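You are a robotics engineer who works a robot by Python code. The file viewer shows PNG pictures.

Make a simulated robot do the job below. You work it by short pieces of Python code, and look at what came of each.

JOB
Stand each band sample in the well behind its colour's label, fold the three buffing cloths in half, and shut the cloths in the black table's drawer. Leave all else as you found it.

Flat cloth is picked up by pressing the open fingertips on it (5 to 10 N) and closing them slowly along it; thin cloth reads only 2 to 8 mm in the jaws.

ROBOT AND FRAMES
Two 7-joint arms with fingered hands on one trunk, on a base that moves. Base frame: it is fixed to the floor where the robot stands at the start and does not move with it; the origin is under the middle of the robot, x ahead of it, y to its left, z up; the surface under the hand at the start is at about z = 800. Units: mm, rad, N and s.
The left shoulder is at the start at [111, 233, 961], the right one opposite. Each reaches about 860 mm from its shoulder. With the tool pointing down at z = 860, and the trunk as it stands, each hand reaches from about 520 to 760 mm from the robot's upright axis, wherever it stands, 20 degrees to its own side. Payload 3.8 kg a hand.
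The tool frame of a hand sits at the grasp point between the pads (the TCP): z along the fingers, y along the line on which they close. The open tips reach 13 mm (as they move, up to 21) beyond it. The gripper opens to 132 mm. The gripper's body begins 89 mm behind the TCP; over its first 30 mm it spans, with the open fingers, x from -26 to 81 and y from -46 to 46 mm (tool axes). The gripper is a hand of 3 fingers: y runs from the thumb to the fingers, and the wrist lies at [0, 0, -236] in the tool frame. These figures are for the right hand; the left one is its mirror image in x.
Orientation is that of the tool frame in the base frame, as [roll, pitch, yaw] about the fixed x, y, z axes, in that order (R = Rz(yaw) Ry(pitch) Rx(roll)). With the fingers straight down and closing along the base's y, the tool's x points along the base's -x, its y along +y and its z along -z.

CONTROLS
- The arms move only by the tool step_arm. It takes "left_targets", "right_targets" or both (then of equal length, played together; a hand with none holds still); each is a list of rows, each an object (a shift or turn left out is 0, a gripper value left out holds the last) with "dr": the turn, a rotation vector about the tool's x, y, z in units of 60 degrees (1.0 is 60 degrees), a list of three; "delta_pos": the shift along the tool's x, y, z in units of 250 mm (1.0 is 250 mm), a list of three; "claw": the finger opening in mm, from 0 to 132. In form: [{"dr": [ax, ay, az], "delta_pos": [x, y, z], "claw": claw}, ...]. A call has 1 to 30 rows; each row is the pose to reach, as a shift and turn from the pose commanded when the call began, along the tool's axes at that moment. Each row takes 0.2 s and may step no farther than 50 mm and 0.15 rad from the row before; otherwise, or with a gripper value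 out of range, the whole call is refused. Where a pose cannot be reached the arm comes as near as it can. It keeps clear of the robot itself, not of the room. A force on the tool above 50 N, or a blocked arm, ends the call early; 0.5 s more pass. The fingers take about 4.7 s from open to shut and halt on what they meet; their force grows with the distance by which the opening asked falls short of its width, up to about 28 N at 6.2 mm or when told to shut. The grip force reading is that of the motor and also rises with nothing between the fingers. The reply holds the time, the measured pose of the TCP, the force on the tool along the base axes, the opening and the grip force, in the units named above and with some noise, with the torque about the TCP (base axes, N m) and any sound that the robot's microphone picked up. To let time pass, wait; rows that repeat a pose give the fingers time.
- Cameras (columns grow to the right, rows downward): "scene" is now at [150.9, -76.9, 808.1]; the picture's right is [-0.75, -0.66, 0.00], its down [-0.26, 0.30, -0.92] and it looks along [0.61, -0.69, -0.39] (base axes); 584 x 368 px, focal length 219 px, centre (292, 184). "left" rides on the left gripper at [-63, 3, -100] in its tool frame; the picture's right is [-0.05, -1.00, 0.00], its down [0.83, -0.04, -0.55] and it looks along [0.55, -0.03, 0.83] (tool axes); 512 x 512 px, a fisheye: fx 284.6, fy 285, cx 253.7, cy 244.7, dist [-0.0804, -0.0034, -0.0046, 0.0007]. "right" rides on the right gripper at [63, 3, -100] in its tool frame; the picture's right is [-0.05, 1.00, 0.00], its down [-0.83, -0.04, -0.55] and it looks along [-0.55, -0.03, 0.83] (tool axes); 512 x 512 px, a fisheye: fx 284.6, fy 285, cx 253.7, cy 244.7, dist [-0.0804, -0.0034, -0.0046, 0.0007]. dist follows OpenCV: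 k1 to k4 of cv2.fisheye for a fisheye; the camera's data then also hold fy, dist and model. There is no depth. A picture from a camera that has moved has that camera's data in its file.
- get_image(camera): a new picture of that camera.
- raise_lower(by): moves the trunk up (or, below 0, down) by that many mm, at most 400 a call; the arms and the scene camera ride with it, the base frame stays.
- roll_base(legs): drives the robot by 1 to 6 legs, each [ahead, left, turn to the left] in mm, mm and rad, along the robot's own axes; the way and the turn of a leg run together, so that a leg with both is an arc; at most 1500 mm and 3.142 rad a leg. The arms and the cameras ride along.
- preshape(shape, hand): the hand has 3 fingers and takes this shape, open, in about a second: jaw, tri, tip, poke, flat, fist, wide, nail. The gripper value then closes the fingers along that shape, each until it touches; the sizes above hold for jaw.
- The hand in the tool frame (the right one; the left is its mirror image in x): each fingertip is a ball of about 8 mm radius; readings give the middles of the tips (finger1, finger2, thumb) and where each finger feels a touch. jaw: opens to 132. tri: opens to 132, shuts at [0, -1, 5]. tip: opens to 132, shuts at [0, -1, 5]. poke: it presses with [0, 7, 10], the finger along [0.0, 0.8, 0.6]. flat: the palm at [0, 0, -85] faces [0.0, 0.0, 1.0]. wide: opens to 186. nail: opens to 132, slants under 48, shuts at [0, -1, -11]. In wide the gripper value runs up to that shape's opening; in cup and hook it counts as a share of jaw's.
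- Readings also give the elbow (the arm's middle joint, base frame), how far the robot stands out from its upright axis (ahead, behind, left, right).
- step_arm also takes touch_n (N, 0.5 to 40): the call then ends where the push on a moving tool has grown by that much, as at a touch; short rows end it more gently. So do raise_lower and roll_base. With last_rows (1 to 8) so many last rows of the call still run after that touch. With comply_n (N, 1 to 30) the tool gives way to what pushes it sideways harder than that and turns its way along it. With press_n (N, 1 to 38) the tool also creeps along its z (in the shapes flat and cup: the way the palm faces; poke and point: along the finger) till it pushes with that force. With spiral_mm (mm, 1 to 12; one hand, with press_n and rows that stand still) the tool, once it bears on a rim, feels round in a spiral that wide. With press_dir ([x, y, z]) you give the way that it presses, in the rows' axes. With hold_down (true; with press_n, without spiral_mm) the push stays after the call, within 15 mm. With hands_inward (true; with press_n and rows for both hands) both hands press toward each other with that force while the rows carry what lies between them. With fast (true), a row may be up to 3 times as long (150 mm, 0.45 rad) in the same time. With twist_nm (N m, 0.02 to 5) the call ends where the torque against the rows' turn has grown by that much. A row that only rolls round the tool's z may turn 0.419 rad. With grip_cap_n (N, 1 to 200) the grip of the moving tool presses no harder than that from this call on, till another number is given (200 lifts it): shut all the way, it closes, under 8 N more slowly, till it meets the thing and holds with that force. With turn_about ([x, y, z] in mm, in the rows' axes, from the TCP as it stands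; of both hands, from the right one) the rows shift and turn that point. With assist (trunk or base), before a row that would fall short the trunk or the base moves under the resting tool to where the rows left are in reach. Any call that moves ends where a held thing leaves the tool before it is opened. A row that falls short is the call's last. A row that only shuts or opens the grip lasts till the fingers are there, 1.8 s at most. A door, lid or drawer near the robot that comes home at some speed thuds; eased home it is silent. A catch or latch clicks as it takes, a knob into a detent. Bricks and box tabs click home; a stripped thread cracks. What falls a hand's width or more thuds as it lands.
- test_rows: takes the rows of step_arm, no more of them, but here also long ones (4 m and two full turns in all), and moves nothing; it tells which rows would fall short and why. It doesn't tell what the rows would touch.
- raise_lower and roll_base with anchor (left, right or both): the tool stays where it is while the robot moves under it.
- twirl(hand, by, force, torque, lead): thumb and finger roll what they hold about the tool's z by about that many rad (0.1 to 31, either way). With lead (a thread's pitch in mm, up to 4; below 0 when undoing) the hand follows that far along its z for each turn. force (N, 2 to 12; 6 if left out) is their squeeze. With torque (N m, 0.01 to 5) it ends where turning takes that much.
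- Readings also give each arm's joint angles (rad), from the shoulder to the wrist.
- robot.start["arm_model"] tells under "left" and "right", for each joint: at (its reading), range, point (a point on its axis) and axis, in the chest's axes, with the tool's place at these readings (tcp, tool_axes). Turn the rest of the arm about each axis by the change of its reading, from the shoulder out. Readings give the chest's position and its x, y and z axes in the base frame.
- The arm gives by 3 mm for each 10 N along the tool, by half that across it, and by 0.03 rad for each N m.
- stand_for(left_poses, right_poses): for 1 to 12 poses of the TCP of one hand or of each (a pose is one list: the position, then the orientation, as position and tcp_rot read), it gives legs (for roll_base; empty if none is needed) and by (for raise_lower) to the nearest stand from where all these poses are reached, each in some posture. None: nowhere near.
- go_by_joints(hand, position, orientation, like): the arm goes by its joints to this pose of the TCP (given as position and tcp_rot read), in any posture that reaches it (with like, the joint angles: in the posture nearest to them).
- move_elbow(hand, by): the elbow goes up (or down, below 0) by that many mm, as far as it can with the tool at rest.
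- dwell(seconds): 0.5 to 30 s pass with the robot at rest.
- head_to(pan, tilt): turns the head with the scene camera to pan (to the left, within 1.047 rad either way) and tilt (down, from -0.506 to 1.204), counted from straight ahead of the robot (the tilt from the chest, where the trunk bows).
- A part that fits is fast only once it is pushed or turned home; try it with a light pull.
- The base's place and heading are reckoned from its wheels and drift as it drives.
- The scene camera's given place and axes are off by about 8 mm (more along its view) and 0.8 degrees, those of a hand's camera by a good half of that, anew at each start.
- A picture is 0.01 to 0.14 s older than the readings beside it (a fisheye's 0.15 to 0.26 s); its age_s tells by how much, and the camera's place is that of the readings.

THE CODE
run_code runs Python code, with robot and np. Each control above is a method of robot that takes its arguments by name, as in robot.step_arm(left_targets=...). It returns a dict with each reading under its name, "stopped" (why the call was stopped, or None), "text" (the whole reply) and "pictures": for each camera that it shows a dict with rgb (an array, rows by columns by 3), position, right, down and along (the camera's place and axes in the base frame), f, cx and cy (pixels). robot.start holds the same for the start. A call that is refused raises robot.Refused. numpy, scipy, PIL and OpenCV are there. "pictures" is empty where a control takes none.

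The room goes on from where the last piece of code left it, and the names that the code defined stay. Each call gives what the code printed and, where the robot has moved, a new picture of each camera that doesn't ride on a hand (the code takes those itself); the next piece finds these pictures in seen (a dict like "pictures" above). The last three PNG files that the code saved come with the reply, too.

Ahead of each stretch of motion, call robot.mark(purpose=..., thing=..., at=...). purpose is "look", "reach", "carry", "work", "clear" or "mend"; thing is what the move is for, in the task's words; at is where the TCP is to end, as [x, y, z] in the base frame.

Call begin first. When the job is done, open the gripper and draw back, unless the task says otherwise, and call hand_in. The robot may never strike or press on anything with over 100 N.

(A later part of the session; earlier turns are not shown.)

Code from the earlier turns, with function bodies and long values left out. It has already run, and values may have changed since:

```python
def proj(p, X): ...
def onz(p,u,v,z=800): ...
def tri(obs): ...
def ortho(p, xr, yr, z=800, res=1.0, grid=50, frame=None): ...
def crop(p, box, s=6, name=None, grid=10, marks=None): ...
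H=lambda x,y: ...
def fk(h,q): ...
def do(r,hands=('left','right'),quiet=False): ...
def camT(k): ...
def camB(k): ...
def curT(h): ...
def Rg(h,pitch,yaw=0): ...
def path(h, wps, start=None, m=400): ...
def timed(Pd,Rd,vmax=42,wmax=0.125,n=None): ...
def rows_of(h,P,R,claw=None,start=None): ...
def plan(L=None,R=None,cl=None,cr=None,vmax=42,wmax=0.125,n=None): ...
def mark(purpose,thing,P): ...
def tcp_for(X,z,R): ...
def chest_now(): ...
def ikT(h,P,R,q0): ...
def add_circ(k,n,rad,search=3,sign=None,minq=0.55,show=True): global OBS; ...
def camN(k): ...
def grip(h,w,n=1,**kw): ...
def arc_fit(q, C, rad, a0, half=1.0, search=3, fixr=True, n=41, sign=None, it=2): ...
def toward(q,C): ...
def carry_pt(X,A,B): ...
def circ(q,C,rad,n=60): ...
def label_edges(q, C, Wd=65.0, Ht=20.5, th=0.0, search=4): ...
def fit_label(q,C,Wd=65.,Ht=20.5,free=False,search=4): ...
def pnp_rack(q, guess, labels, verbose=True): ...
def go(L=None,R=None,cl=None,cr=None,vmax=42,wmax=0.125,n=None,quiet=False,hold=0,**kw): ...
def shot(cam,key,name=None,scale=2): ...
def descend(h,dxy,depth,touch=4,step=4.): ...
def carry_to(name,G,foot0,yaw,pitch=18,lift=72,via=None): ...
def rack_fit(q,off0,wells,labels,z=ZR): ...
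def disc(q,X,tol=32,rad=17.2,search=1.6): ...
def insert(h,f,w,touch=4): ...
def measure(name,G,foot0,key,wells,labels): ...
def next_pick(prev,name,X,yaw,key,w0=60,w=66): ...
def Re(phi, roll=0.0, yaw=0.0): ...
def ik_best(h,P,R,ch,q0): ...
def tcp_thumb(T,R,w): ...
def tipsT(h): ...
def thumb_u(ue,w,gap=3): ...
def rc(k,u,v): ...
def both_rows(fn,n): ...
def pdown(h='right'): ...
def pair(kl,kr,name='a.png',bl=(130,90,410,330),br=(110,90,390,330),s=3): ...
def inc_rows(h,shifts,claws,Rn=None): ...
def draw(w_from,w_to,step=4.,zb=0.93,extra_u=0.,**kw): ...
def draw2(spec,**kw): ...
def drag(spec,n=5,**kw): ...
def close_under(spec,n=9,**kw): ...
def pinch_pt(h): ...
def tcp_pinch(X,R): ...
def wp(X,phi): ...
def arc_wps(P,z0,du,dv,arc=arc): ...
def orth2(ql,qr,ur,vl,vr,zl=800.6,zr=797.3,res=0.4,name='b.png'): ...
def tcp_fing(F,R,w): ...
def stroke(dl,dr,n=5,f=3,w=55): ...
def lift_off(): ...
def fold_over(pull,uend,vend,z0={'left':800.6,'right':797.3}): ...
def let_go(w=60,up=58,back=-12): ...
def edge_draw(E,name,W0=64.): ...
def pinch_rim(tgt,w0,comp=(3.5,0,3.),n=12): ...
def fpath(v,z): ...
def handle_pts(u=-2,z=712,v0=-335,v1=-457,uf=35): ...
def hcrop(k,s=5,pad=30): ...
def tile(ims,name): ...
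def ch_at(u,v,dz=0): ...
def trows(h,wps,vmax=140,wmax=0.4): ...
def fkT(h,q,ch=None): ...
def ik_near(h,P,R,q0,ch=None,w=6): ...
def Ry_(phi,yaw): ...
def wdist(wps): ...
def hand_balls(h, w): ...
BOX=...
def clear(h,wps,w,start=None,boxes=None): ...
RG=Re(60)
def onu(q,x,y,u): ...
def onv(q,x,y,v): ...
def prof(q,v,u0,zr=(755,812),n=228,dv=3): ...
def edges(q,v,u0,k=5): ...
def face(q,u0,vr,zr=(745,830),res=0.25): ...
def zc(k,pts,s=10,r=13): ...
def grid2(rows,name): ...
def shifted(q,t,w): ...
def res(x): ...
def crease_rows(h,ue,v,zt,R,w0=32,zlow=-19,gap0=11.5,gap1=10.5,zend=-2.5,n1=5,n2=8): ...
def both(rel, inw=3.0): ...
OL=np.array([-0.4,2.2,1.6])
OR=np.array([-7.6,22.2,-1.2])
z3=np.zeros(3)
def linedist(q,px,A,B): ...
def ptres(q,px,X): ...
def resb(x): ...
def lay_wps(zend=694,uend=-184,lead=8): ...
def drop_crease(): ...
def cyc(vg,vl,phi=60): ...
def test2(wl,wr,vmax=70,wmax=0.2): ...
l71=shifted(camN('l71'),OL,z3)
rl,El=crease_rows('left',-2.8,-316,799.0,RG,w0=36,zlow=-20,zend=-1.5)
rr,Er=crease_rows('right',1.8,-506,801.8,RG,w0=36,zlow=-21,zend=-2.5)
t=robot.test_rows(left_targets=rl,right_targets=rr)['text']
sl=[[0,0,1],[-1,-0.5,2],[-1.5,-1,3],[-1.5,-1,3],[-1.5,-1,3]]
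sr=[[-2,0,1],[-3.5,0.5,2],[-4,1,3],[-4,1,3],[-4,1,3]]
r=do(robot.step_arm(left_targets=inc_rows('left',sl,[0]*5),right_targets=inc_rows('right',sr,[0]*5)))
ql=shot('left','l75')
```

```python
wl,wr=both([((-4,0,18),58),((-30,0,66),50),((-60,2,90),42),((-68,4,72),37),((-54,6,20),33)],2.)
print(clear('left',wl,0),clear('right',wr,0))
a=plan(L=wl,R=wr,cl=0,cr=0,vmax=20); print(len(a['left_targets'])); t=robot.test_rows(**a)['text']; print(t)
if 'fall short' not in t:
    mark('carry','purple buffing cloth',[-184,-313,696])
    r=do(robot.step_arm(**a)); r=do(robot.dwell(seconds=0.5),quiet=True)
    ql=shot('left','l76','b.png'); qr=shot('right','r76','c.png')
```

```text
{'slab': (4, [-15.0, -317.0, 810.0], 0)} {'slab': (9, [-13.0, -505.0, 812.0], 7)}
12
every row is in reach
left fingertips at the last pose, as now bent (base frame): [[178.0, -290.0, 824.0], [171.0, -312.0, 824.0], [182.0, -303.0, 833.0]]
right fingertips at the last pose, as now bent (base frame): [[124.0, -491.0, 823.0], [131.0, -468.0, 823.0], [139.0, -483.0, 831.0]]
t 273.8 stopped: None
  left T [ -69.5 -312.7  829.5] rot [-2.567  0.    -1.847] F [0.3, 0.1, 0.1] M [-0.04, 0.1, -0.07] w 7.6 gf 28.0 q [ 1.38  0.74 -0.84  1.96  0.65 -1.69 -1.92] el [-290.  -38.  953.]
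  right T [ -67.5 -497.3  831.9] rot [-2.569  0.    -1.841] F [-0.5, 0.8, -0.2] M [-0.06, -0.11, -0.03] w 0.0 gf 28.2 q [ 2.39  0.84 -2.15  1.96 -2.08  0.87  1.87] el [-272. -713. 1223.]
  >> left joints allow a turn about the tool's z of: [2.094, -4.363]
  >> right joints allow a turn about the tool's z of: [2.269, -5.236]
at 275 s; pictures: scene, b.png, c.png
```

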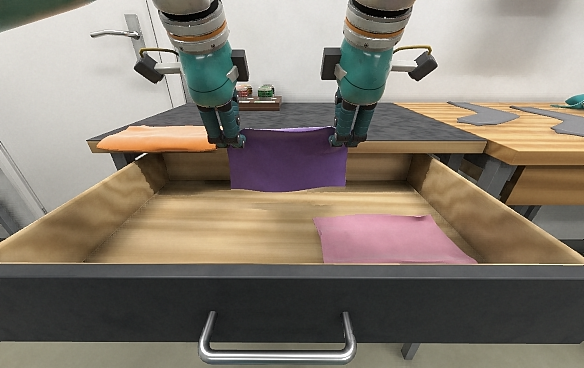

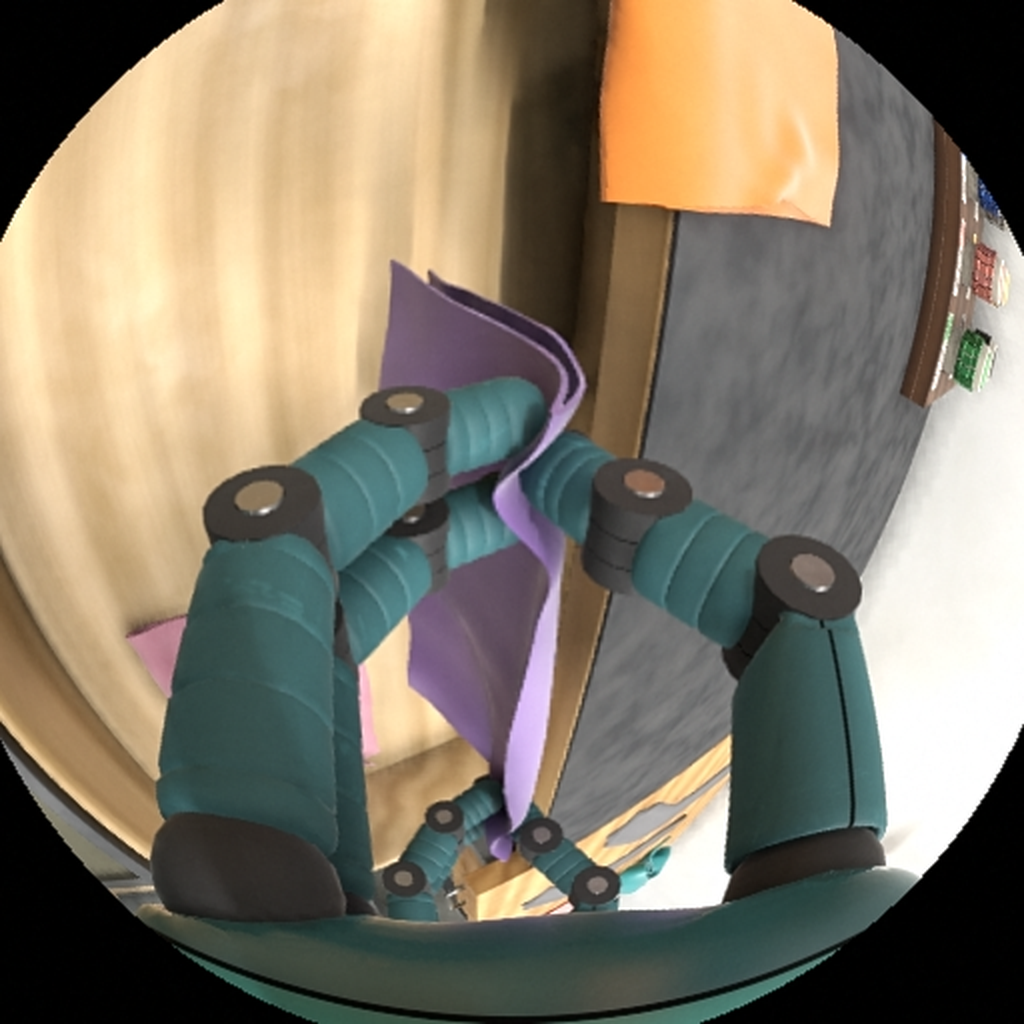

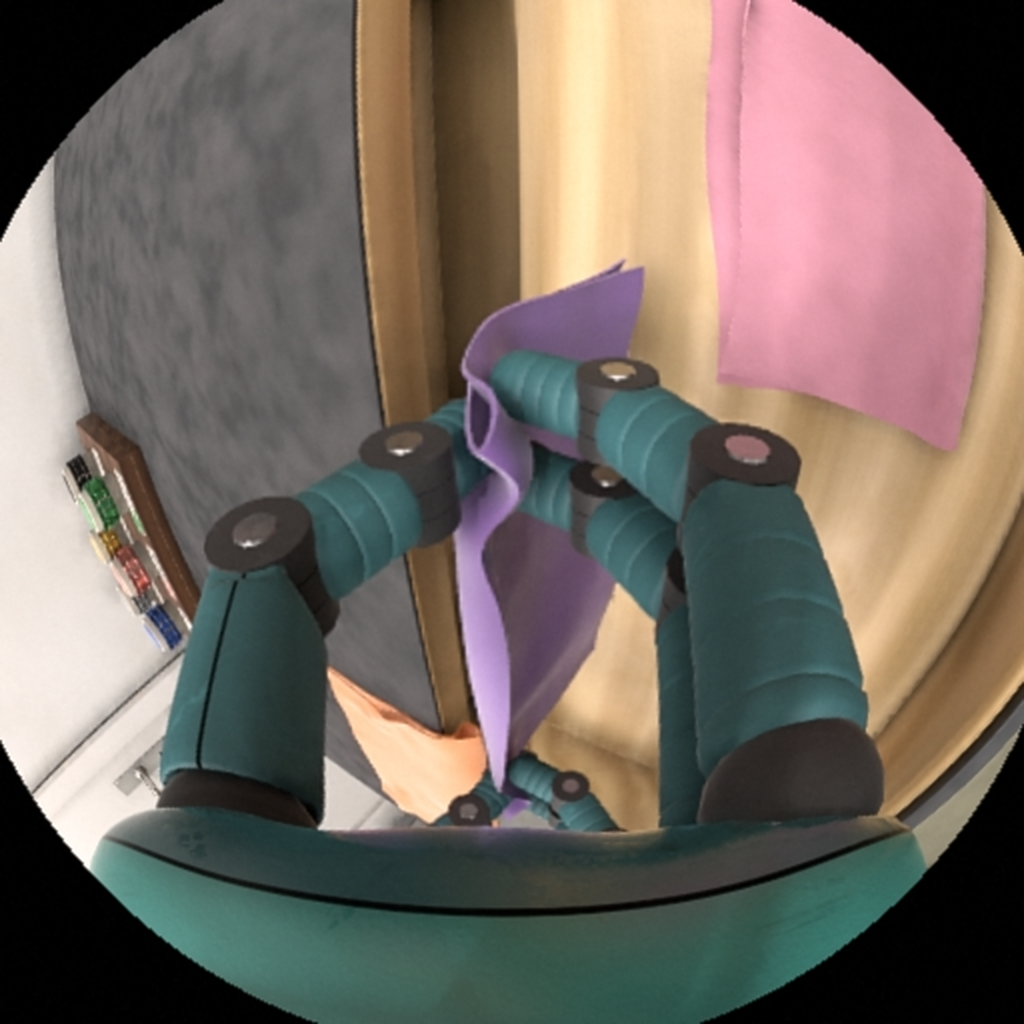

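```python
ql=shifted(camN('l76'),OL,z3); qr=shifted(camN('r76'),OR,z3)
print('tail right',tri([(qr,*H(644,268)),(ql,*H(409,683))]),'tail left',tri([(ql,*H(392,261)),(qr,*H(594,645))]))
def lay2(zl=696,zr=701,uend=-168,du0=0):
    vl=curT('left')[0][1]; vr=curT('right')[0][1]
    f=lambda ze:[(-60+du0,808,32),(-64+du0,793,31),(-77+du0,777,30),(-98+du0,756,28),(-125+du0,731,25),(uend+17,ze+11,22),(uend,ze,20)]
    return [(np.array([u-OL[0],vl,z-OL[2]]),Re(p)) for u,z,p in f(zl)],[(np.array([u-OR[0],vr,z-OR[2]]),Re(p)) for u,z,p in f(zr)]
wl,wr=lay2(); print(clear('left',wl,0),clear('right',wr,0))
a=plan(L=wl,R=wr,cl=0,cr=0,vmax=14); print(len(a['left_targets'])); t=robot.test_rows(**a)['text']; print(t)
if 'fall short' not in t:
    r=do(robot.step_arm(**a)); r=do(robot.dwell(seconds=0.5),quiet=True)
    ql=shot('left','l77','b.png'); qr=shot('right','r77','c.png')
```

```text
tail right (array([ -70.882, -498.064,  732.32 ]), [0.531651116047412, 0.5316511160473995]) tail left (array([ -55.645, -286.785,  721.149]), [0.786218473960217, 0.7862184739602267])
{'slab': (37, [-63.0, -313.0, 792.0], 16), 'front': (32, [-168.0, -313.0, 694.0], 21), 'fwall': (23, [-168.0, -313.0, 694.0], 6), 'floor': (4, [-168.0, -313.0, 694.0], 0)} {'slab': (37, [-56.0, -497.0, 796.0], 16), 'front': (34, [-160.0, -497.0, 702.0], 6), 'fwall': (25, [-160.0, -497.0, 702.0], 6), 'floor': (9, [-160.0, -497.0, 702.0], 0)}
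16
every row is in reach
left fingertips at the last pose, as now bent (base frame): [[83.0, -263.0, 690.0], [75.0, -286.0, 689.0], [89.0, -277.0, 696.0]]
right fingertips at the last pose, as now bent (base frame): [[34.0, -465.0, 695.0], [41.0, -442.0, 695.0], [48.0, -457.0, 700.0]]
t 278.8 stopped: None
  left T [-167.4 -312.5  695. ] rot [-2.789  0.003 -1.845] F [0.3, -0.2, 0.0] M [-0.01, 0.08, -0.03] w 7.6 gf 27.3 q [ 1.14  0.7  -0.97  2.    0.61 -1.64 -1.83] el [-337.  -28.  890.]
  right T [-159.5 -496.6  702. ] rot [-2.789  0.    -1.848] F [-0.3, 0.8, -0.3] M [-0.06, -0.09, -0.02] w 0.0 gf 27.9 q [ 2.14  0.73 -2.18  1.99 -2.19  0.85  2.03] el [-246. -699. 1144.]
  >> left joints allow a turn about the tool's z of: [2.269, -3.665]
  >> right joints allow a turn about the tool's z of: [2.094, -5.411]
at 280 s; pictures: scene, b.png, c.png
```

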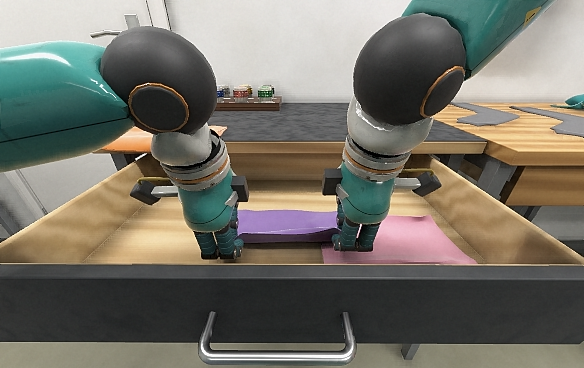

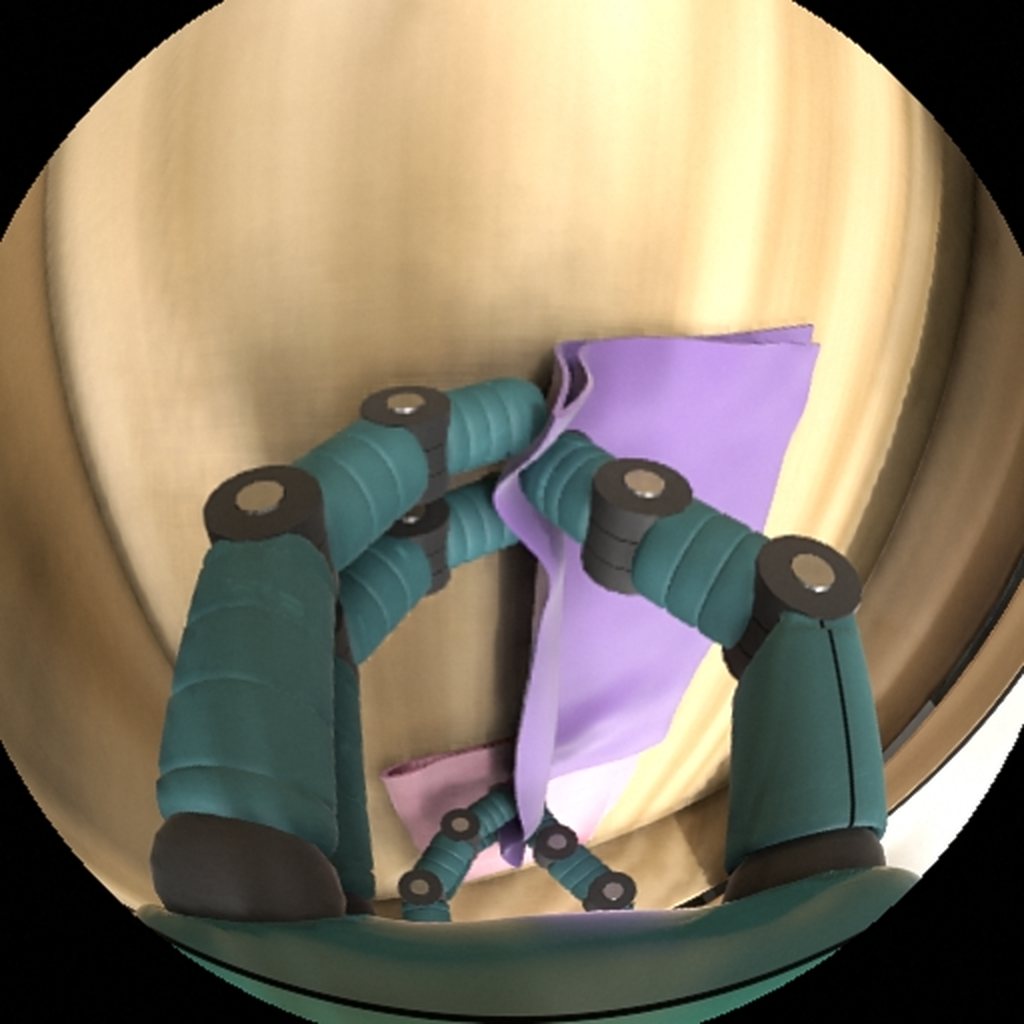

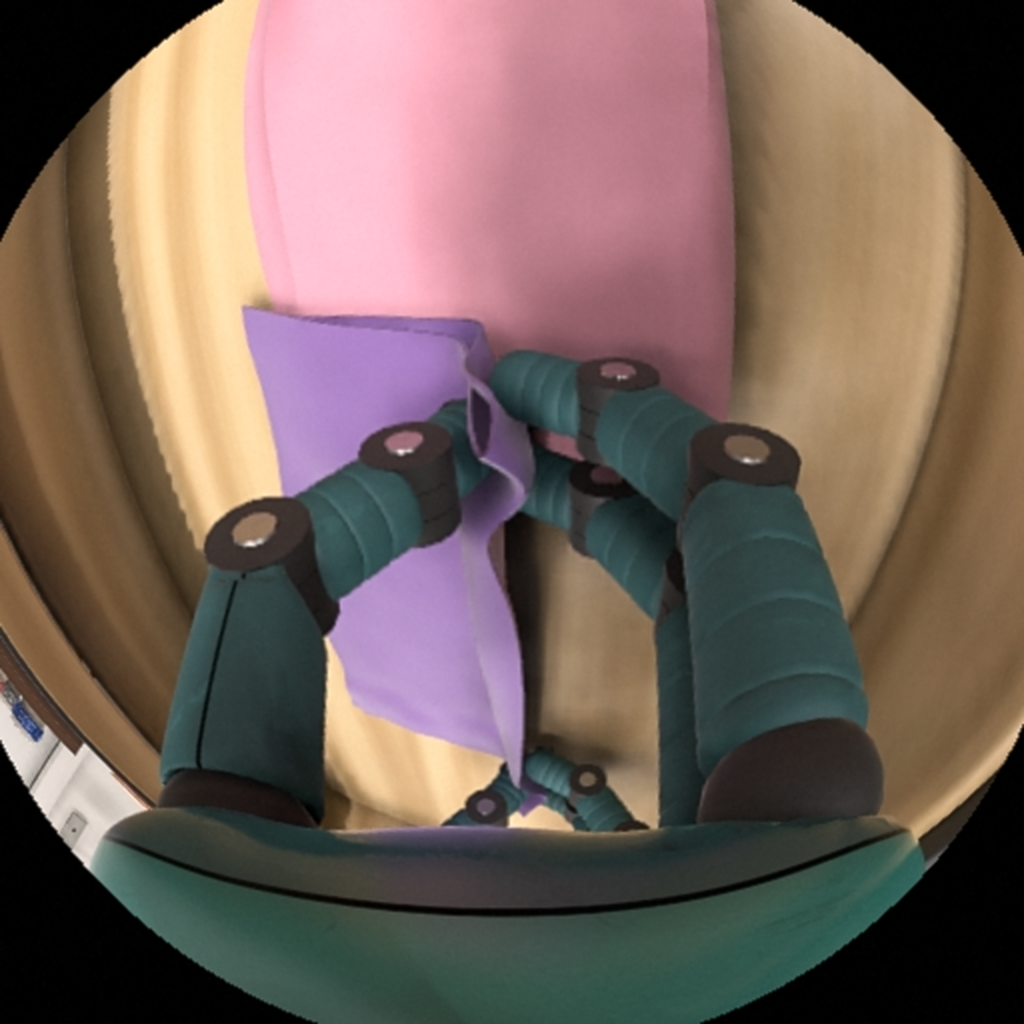

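```python
def drop_crease(side=0):
    seq=[(-3,1,6),(-6,2,11),(-9,4,16),(-12,8,20),(-14,14,22),(-14,24,22),(-12,40,24),(-7,62,28),(2,88,32),(12,110,36),(18,122,40)]
    sv=np.array([0,0,0,0,0,0,0,0.1,0.35,0.75,1])*side
    sh=[[u,v,z] for (u,z,w),v in zip(seq,sv)]; ws=[w for u,z,w in seq]
    return do(robot.step_arm(left_targets=inc_rows('left',sh,ws),right_targets=inc_rows('right',sh,ws)))
mark('clear','purple buffing cloth',curT('left')[0]+[18,50,122])
r=drop_crease(50); r=do(robot.dwell(seconds=0.5),quiet=True)
ql=shot('left','l78','b.png'); qr=shot('right','r78','c.png')
```

```text
t 282.3 stopped: None
  left T [-149.4 -262.3  816.7] rot [-2.789  0.001 -1.847] F [0.3, 0.2, -0.1] M [-0.03, 0.06, -0.04] w 39.2 gf 0.1 q [ 1.3   0.91 -0.78  2.15  0.94 -1.78 -1.86] el [-315.   14.  962.]
  right T [-141.9 -446.9  824.1] rot [-2.792  0.005 -1.845] F [-0.4, 0.5, -0.4] M [-0.07, -0.09, -0.01] w 39.2 gf 0.1 q [ 2.42  0.74 -2.08  1.99 -1.75  0.9   1.79] el [-268. -679. 1231.]
  >> left joints allow a turn about the tool's z of: [1.222, -5.061]
  >> right joints allow a turn about the tool's z of: [1.222, -4.712]
at 283 s; pictures: scene, b.png, c.png
```

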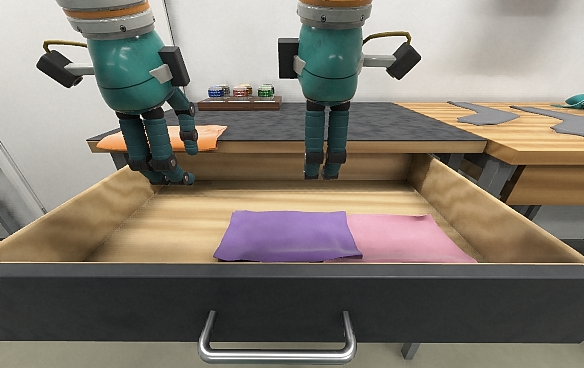

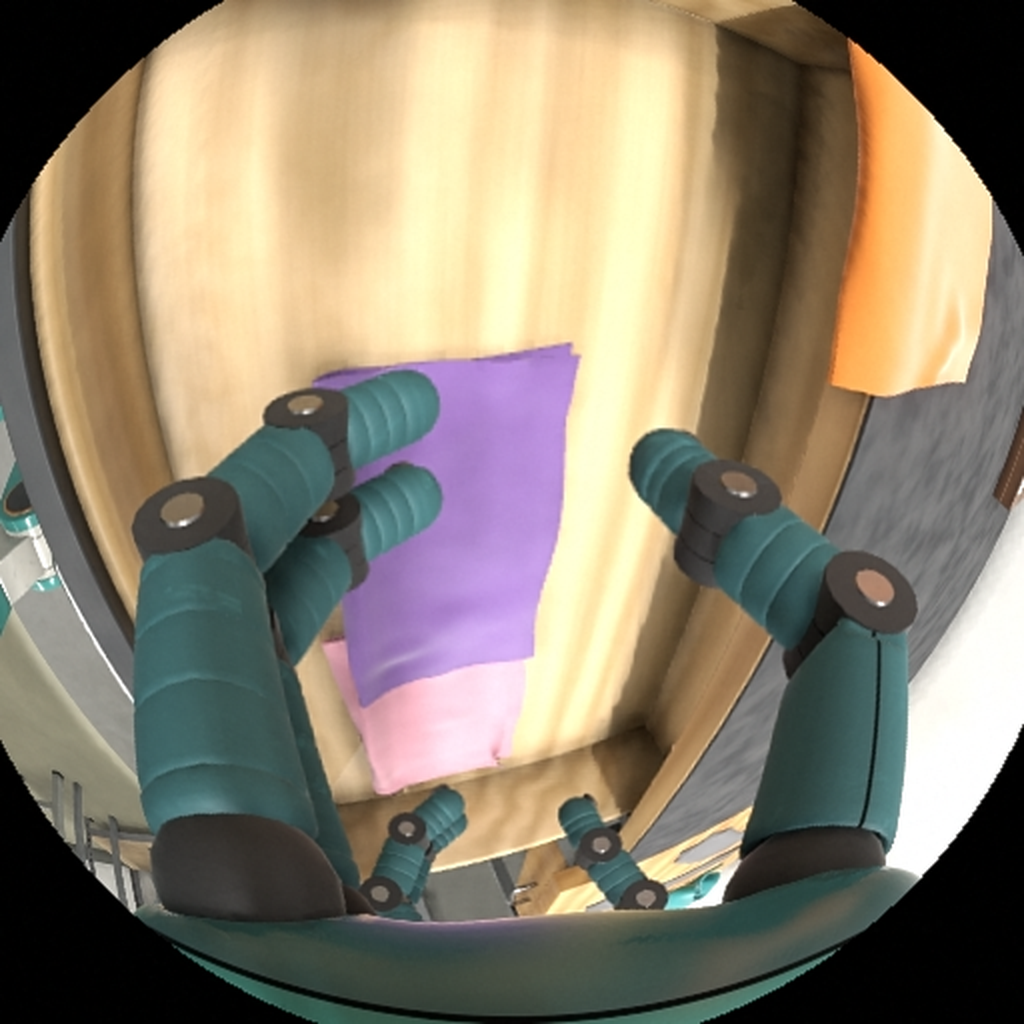

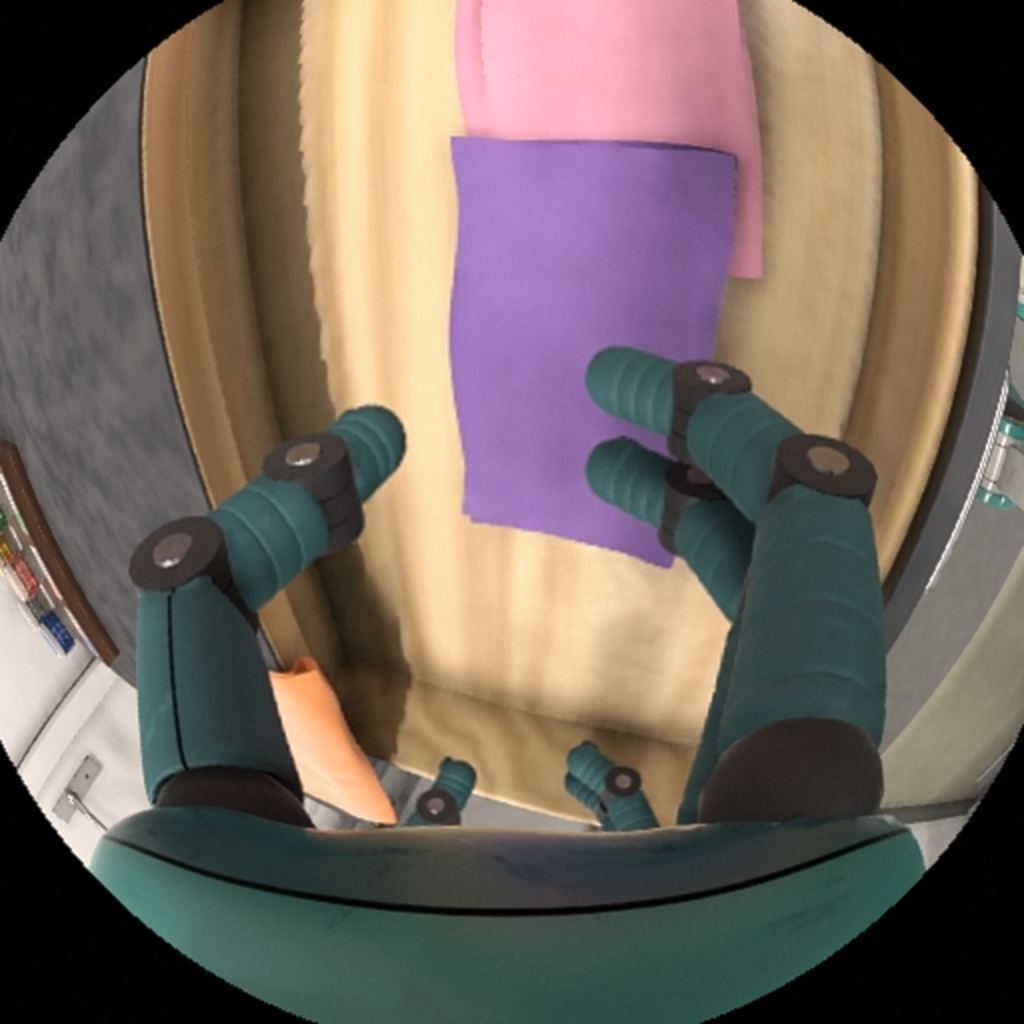

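```python
SL=lambda k: shifted(camN(k),OL,z3); SR=lambda k: shifted(camN(k),OR,z3)
print('right corner',tri([(SL('l73'),*H(561,192)),(SL('l74'),*H(446,196)),(SL('l76'),*H(603,201)),(SL('l78'),*H(832,384)),(SR('r78'),*H(309,659)),(SR('r76'),*H(472,724))]))
qs=shot('scene','s78')
tile([crop(SR('r78'),(120,310,210,420),7,None,10),crop(SR('r76'),(155,325,255,420),7,None,10)],'a.png')
tile([crop(camN('s35'),(200,120,400,190),7,None,10)],'b.png')
for k in ['l33','l34','r33','r34','l40','r40']: print(k,camN(k)['position'].round(0))
orth2(camN('l34'),camN('r34'),(-60,130),(-160,-10),(-300,-150),res=0.25,name='c.png')
```

```text
right corner (array([ -16.361, -260.067,  787.131]), [1.4758703462291747, 0.7037524742584566, 3.1330198752698637, 1.890617746355238, 2.4811165770341987, 3.479499109241405])
(1330, 770)
(1400, 490)
l33 [ 80.  -0. 982.]
l34 [ 43.  -6. 915.]
r33 [  82. -306.  988.]
r34 [  52. -299.  922.]
l40 [ -88. -244.  951.]
r40 [ -88. -556.  959.]
at 283 s; pictures: a.png, b.png, c.png
```

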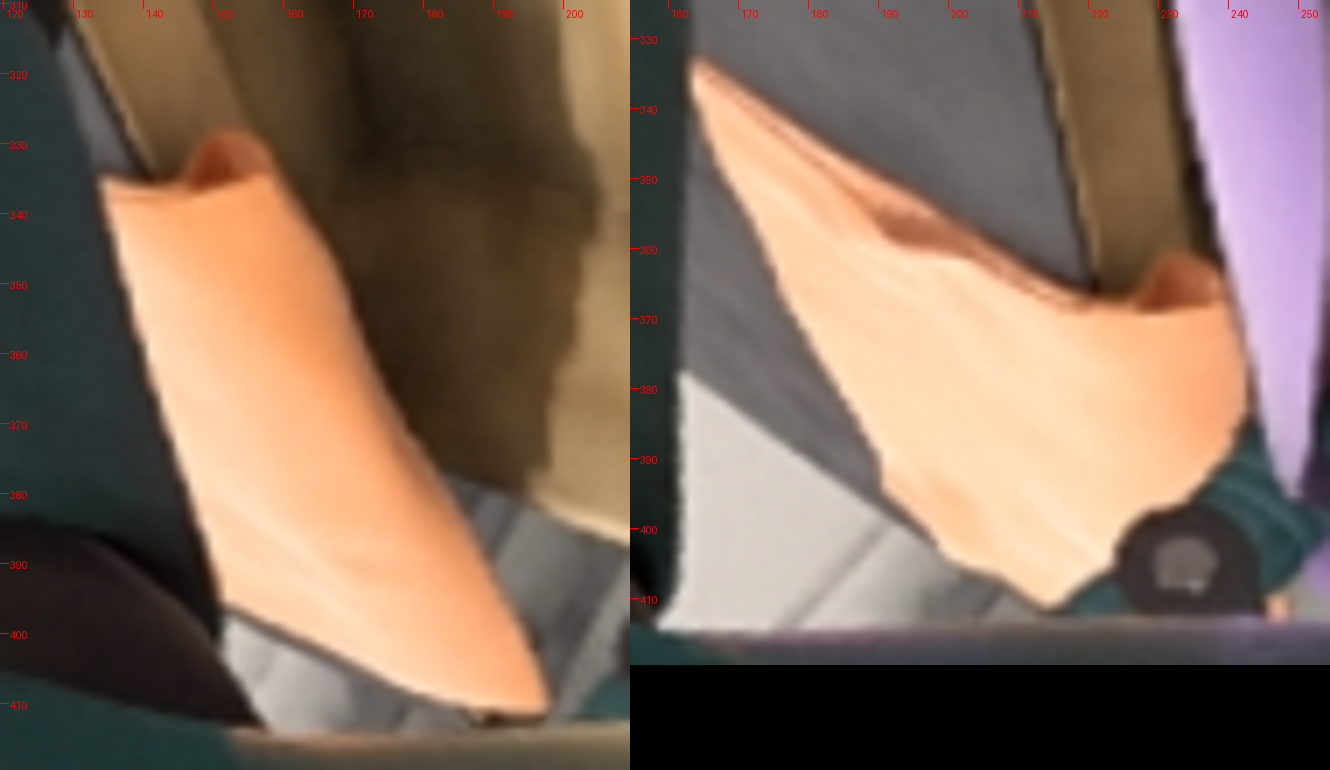

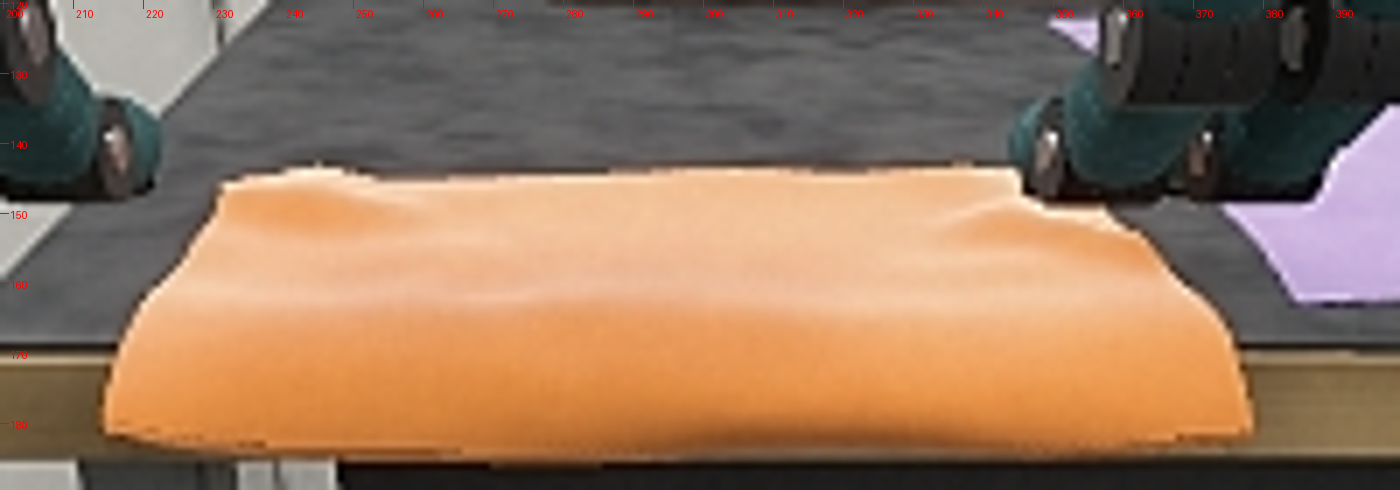

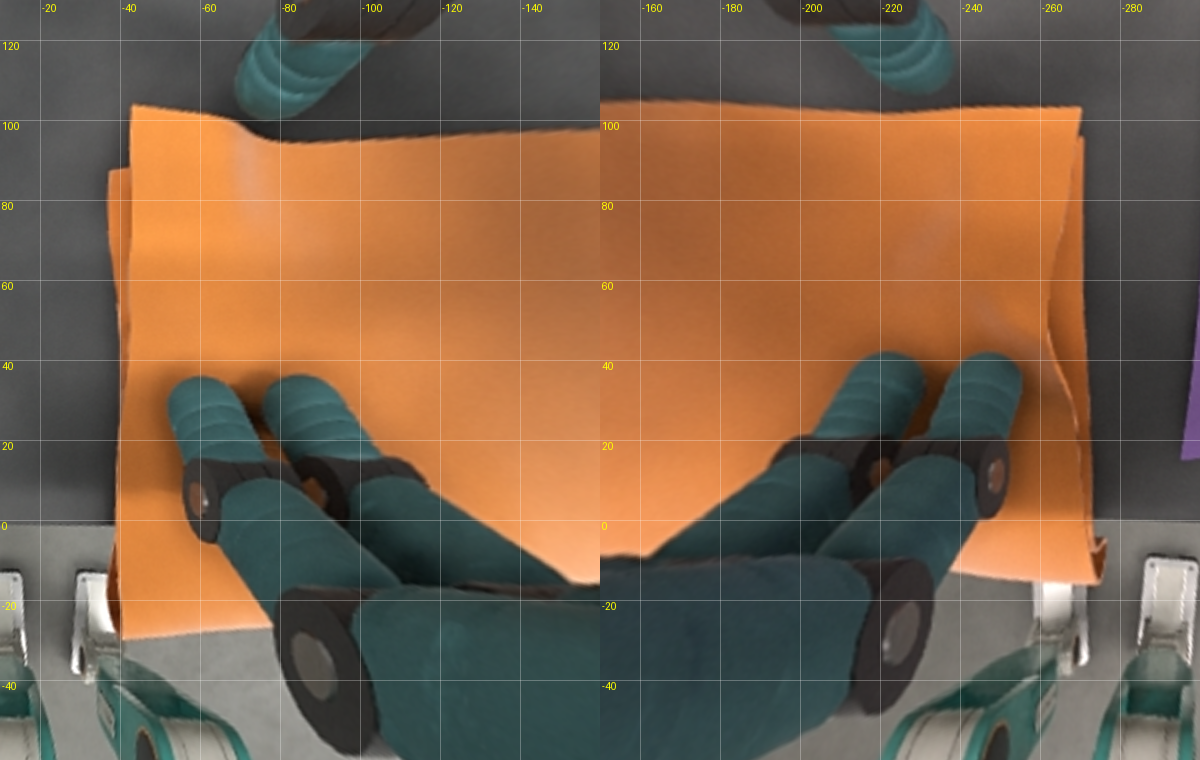

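```python
BOX['lwall']=([-265,-97,660],[80,-82,759]); RO=Re(57)
preL=tcp_fing([-62,-61,772],RO,44); preR=tcp_fing([-56,-257,773],RO,44); print(preL,preR)
wl=[([-108,-140,818],Re(42)),([-70,-72,808],Re(54)),(preL,RO)]; wr=[([-101,-330,822],Re(42)),([-64,-267,809],Re(54)),(preR,RO)]
print(clear('left',wl,44),clear('right',wr,44))
a=plan(L=wl,R=wr,cl=44,cr=44); t=robot.test_rows(**a)['text']; print(t)
print(test2(wl+cyc(-61,-145,57)[1:],wr+cyc(-257,-341,57)[1:]))
if 'fall short' not in t:
    mark('reach','orange buffing cloth',preL)
    r=do(robot.step_arm(**a)); do(robot.dwell(seconds=0.5),quiet=True)
    ql=shot('left','l79','b.png'); qr=shot('right','r79','c.png')
```

```text
[-49.854 -61.    799.883] [ -43.854 -257.     800.883]
{'slab': (27, [-50.0, -61.0, 800.0], 14), 'lwall': (4, [-50.0, -61.0, 800.0], 2)} {'slab': (27, [-44.0, -257.0, 801.0], 14)}
every row is in reach
left fingertips at the last pose, as now bent (base frame): [[257.0, -50.0, 774.0], [250.0, -73.0, 774.0], [283.0, -70.0, 822.0]]
right fingertips at the last pose, as now bent (base frame): [[204.0, -264.0, 775.0], [210.0, -241.0, 775.0], [236.0, -260.0, 823.0]]
(14, ['every row is in reach'])
t 284.9 stopped: None
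  left T [-50.  -60.9 799.6] rot [-2.145  0.006 -1.841] F [0.3, 1.1, 0.0] M [-0.07, 0.07, -0.19] w 42.8 gf 0.0 q [ 0.71  1.36 -0.6   2.07  0.22 -0.87 -1.84] el [-462.  136.  995.]
  right T [ -44.3 -257.   800.7] rot [-2.148 -0.002 -1.839] F [-1.1, 0.8, 0.1] M [-0.07, -0.1, -0.06] w 43.2 gf 0.1 q [ 2.28  0.04 -2.11  1.36 -2.27  1.15  2.24] el [-277. -478. 1129.]
  >> left joints allow a turn about the tool's z of: [2.269, -6.283]
  >> right joints allow a turn about the tool's z of: [1.222, -5.411]
at 285 s; pictures: scene, b.png, c.png
```

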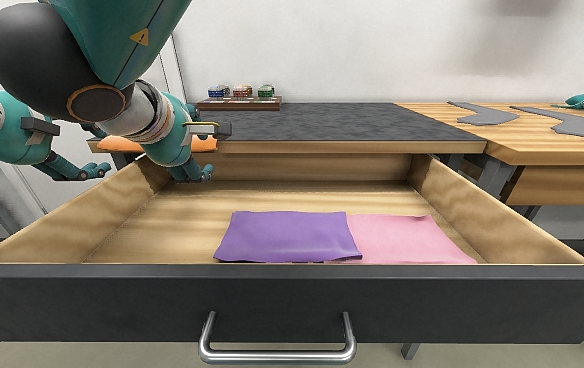

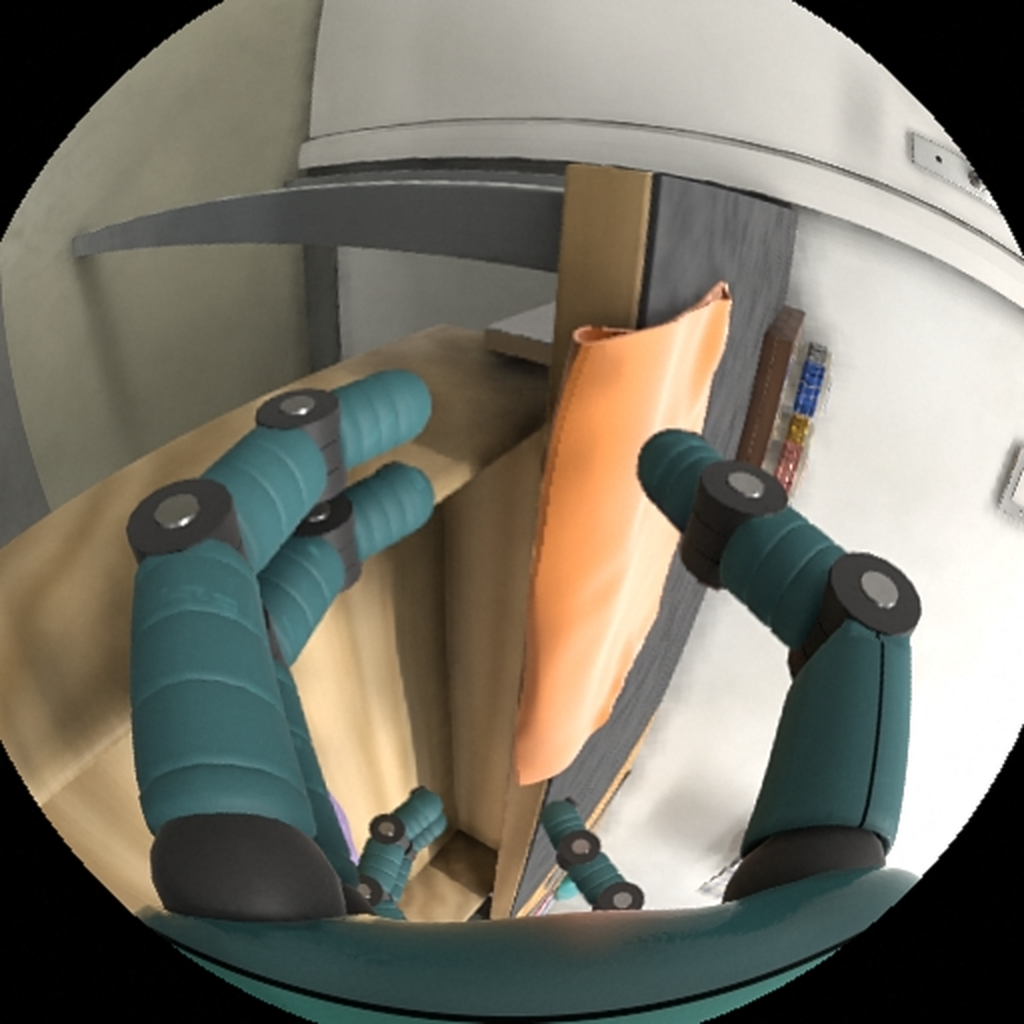

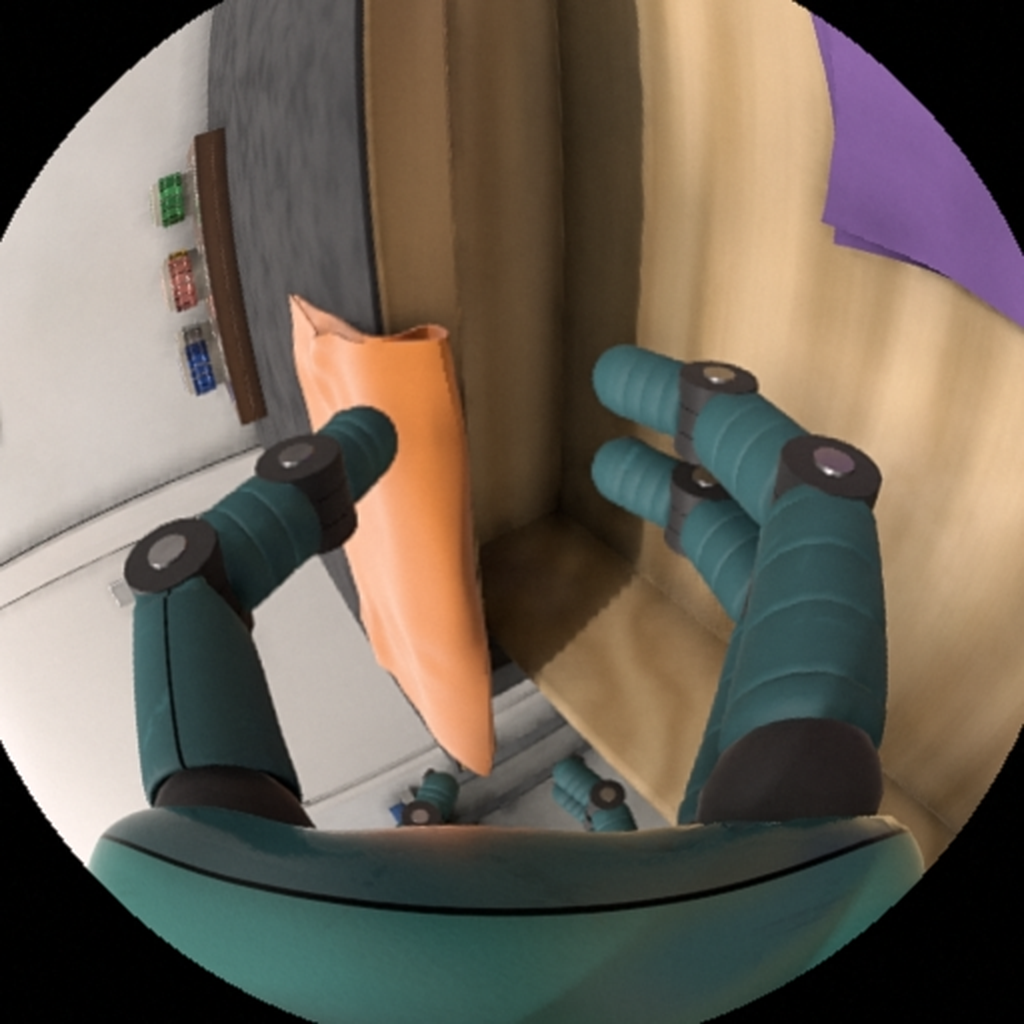

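```python
ql=SL('l79'); qr=SR('r79'); tL=tipsT('left')+OL; tR=tipsT('right')+OR
print('tips seen: R thumb in L',proj(ql,tR)*2,'L tips in R',proj(qr,tL)*2)
print('prev: R tips in l73', 2*proj(SL('l73'),np.array([[-41.714,-482.882,824.646]])),'L in r73',2*proj(SR('r73'),np.array([[-36.072,-314.279,824.884]])))
print('crease right',tri([(ql,*H(521,784)),(qr,*H(446,333))]),'crease left',tri([(ql,*H(577,340)),(qr,*H(487,776))]))
print('far right',tri([(ql,*H(608,720)),(qr,*H(291,296))]),onz(qr,*H(291,296),803),'ref',onz(SL('l76'),*H(831,226),803),onz(SL('l78'),*H(966,382),803))
print('purple far-left',onz(qr,*H(834,243),676),'ref',onz(SL('l78'),*H(571,343),676),onz(SR('r78'),*H(470,521),676))
print('floor BL',onz(qr,*H(558,510),675),'floor BR',onz(ql,*H(458,828),675))
print(edges(ql,-5,0),edges(ql,-20,0),edges(qr,-275,-2),edges(qr,-300,-2.5))
print('table corner L',onz(ql,*H(662,174),799),onu(ql,*H(662,174),0))
grid2([zc('l79',[(560,812),(425,805),(521,780),(585,335)],10,16),zc('r79',[(440,787),(568,772),(436,333),(483,770)],10,16)],'a.png')
```

```text
tips seen: R thumb in L [[439.307 814.697]
 [434.739 795.489]
 [573.008 809.262]] L tips in R [[582.019 796.965]
 [585.822 774.363]
 [448.862 794.193]]
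prev: R tips in l73 [[566.033 812.589]] L in r73 [[454.253 778.526]]
crease right (array([ -22.59 , -254.737,  792.478]), [2.0893244981483265, 2.0893244981484016]) crease left (array([-22.973, -37.7  , 797.21 ]), [4.309561711286119, 4.309561711286089])
far right (array([  40.305, -260.608,  813.051]), [5.424050648667712, 5.4240506486676985]) [ 120.733 -244.459  803.   ] ref [  96.091 -254.568  803.   ] [  95.496 -254.592  803.   ]
purple far-left [ -64.886 -279.065  676.   ] ref [ -72.862 -286.626  676.   ] [ -67.609 -281.512  676.   ]
floor BL [ 86.869 -83.854 675.   ] floor BR [  55.115 -669.828  675.   ]
[(np.float64(775.3), 6.2), (np.float64(796.9), 15.6), (np.float64(798.7), -49.9), (np.float64(801.0), 26.4), (np.float64(810.0), 2.2)] [(np.float64(774.6), 12.3), (np.float64(796.9), 13.1), (np.float64(798.4), -47.8), (np.float64(801.0), 27.3), (np.float64(806.5), 1.9)] [(np.float64(780.4), 5.0), (np.float64(801.2), 8.4), (np.float64(803.0), -27.4), (np.float64(805.2), 17.6), (np.float64(809.5), 2.0)] [(np.float64(778.9), 9.0), (np.float64(801.0), 8.6), (np.float64(802.7), -28.5), (np.float64(805.0), 17.9), (np.float64(807.0), 1.7)]
table corner L [  6.68    3.449 799.   ] [  0.      3.443 801.205]
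at 285 s; pictures: a.png
```

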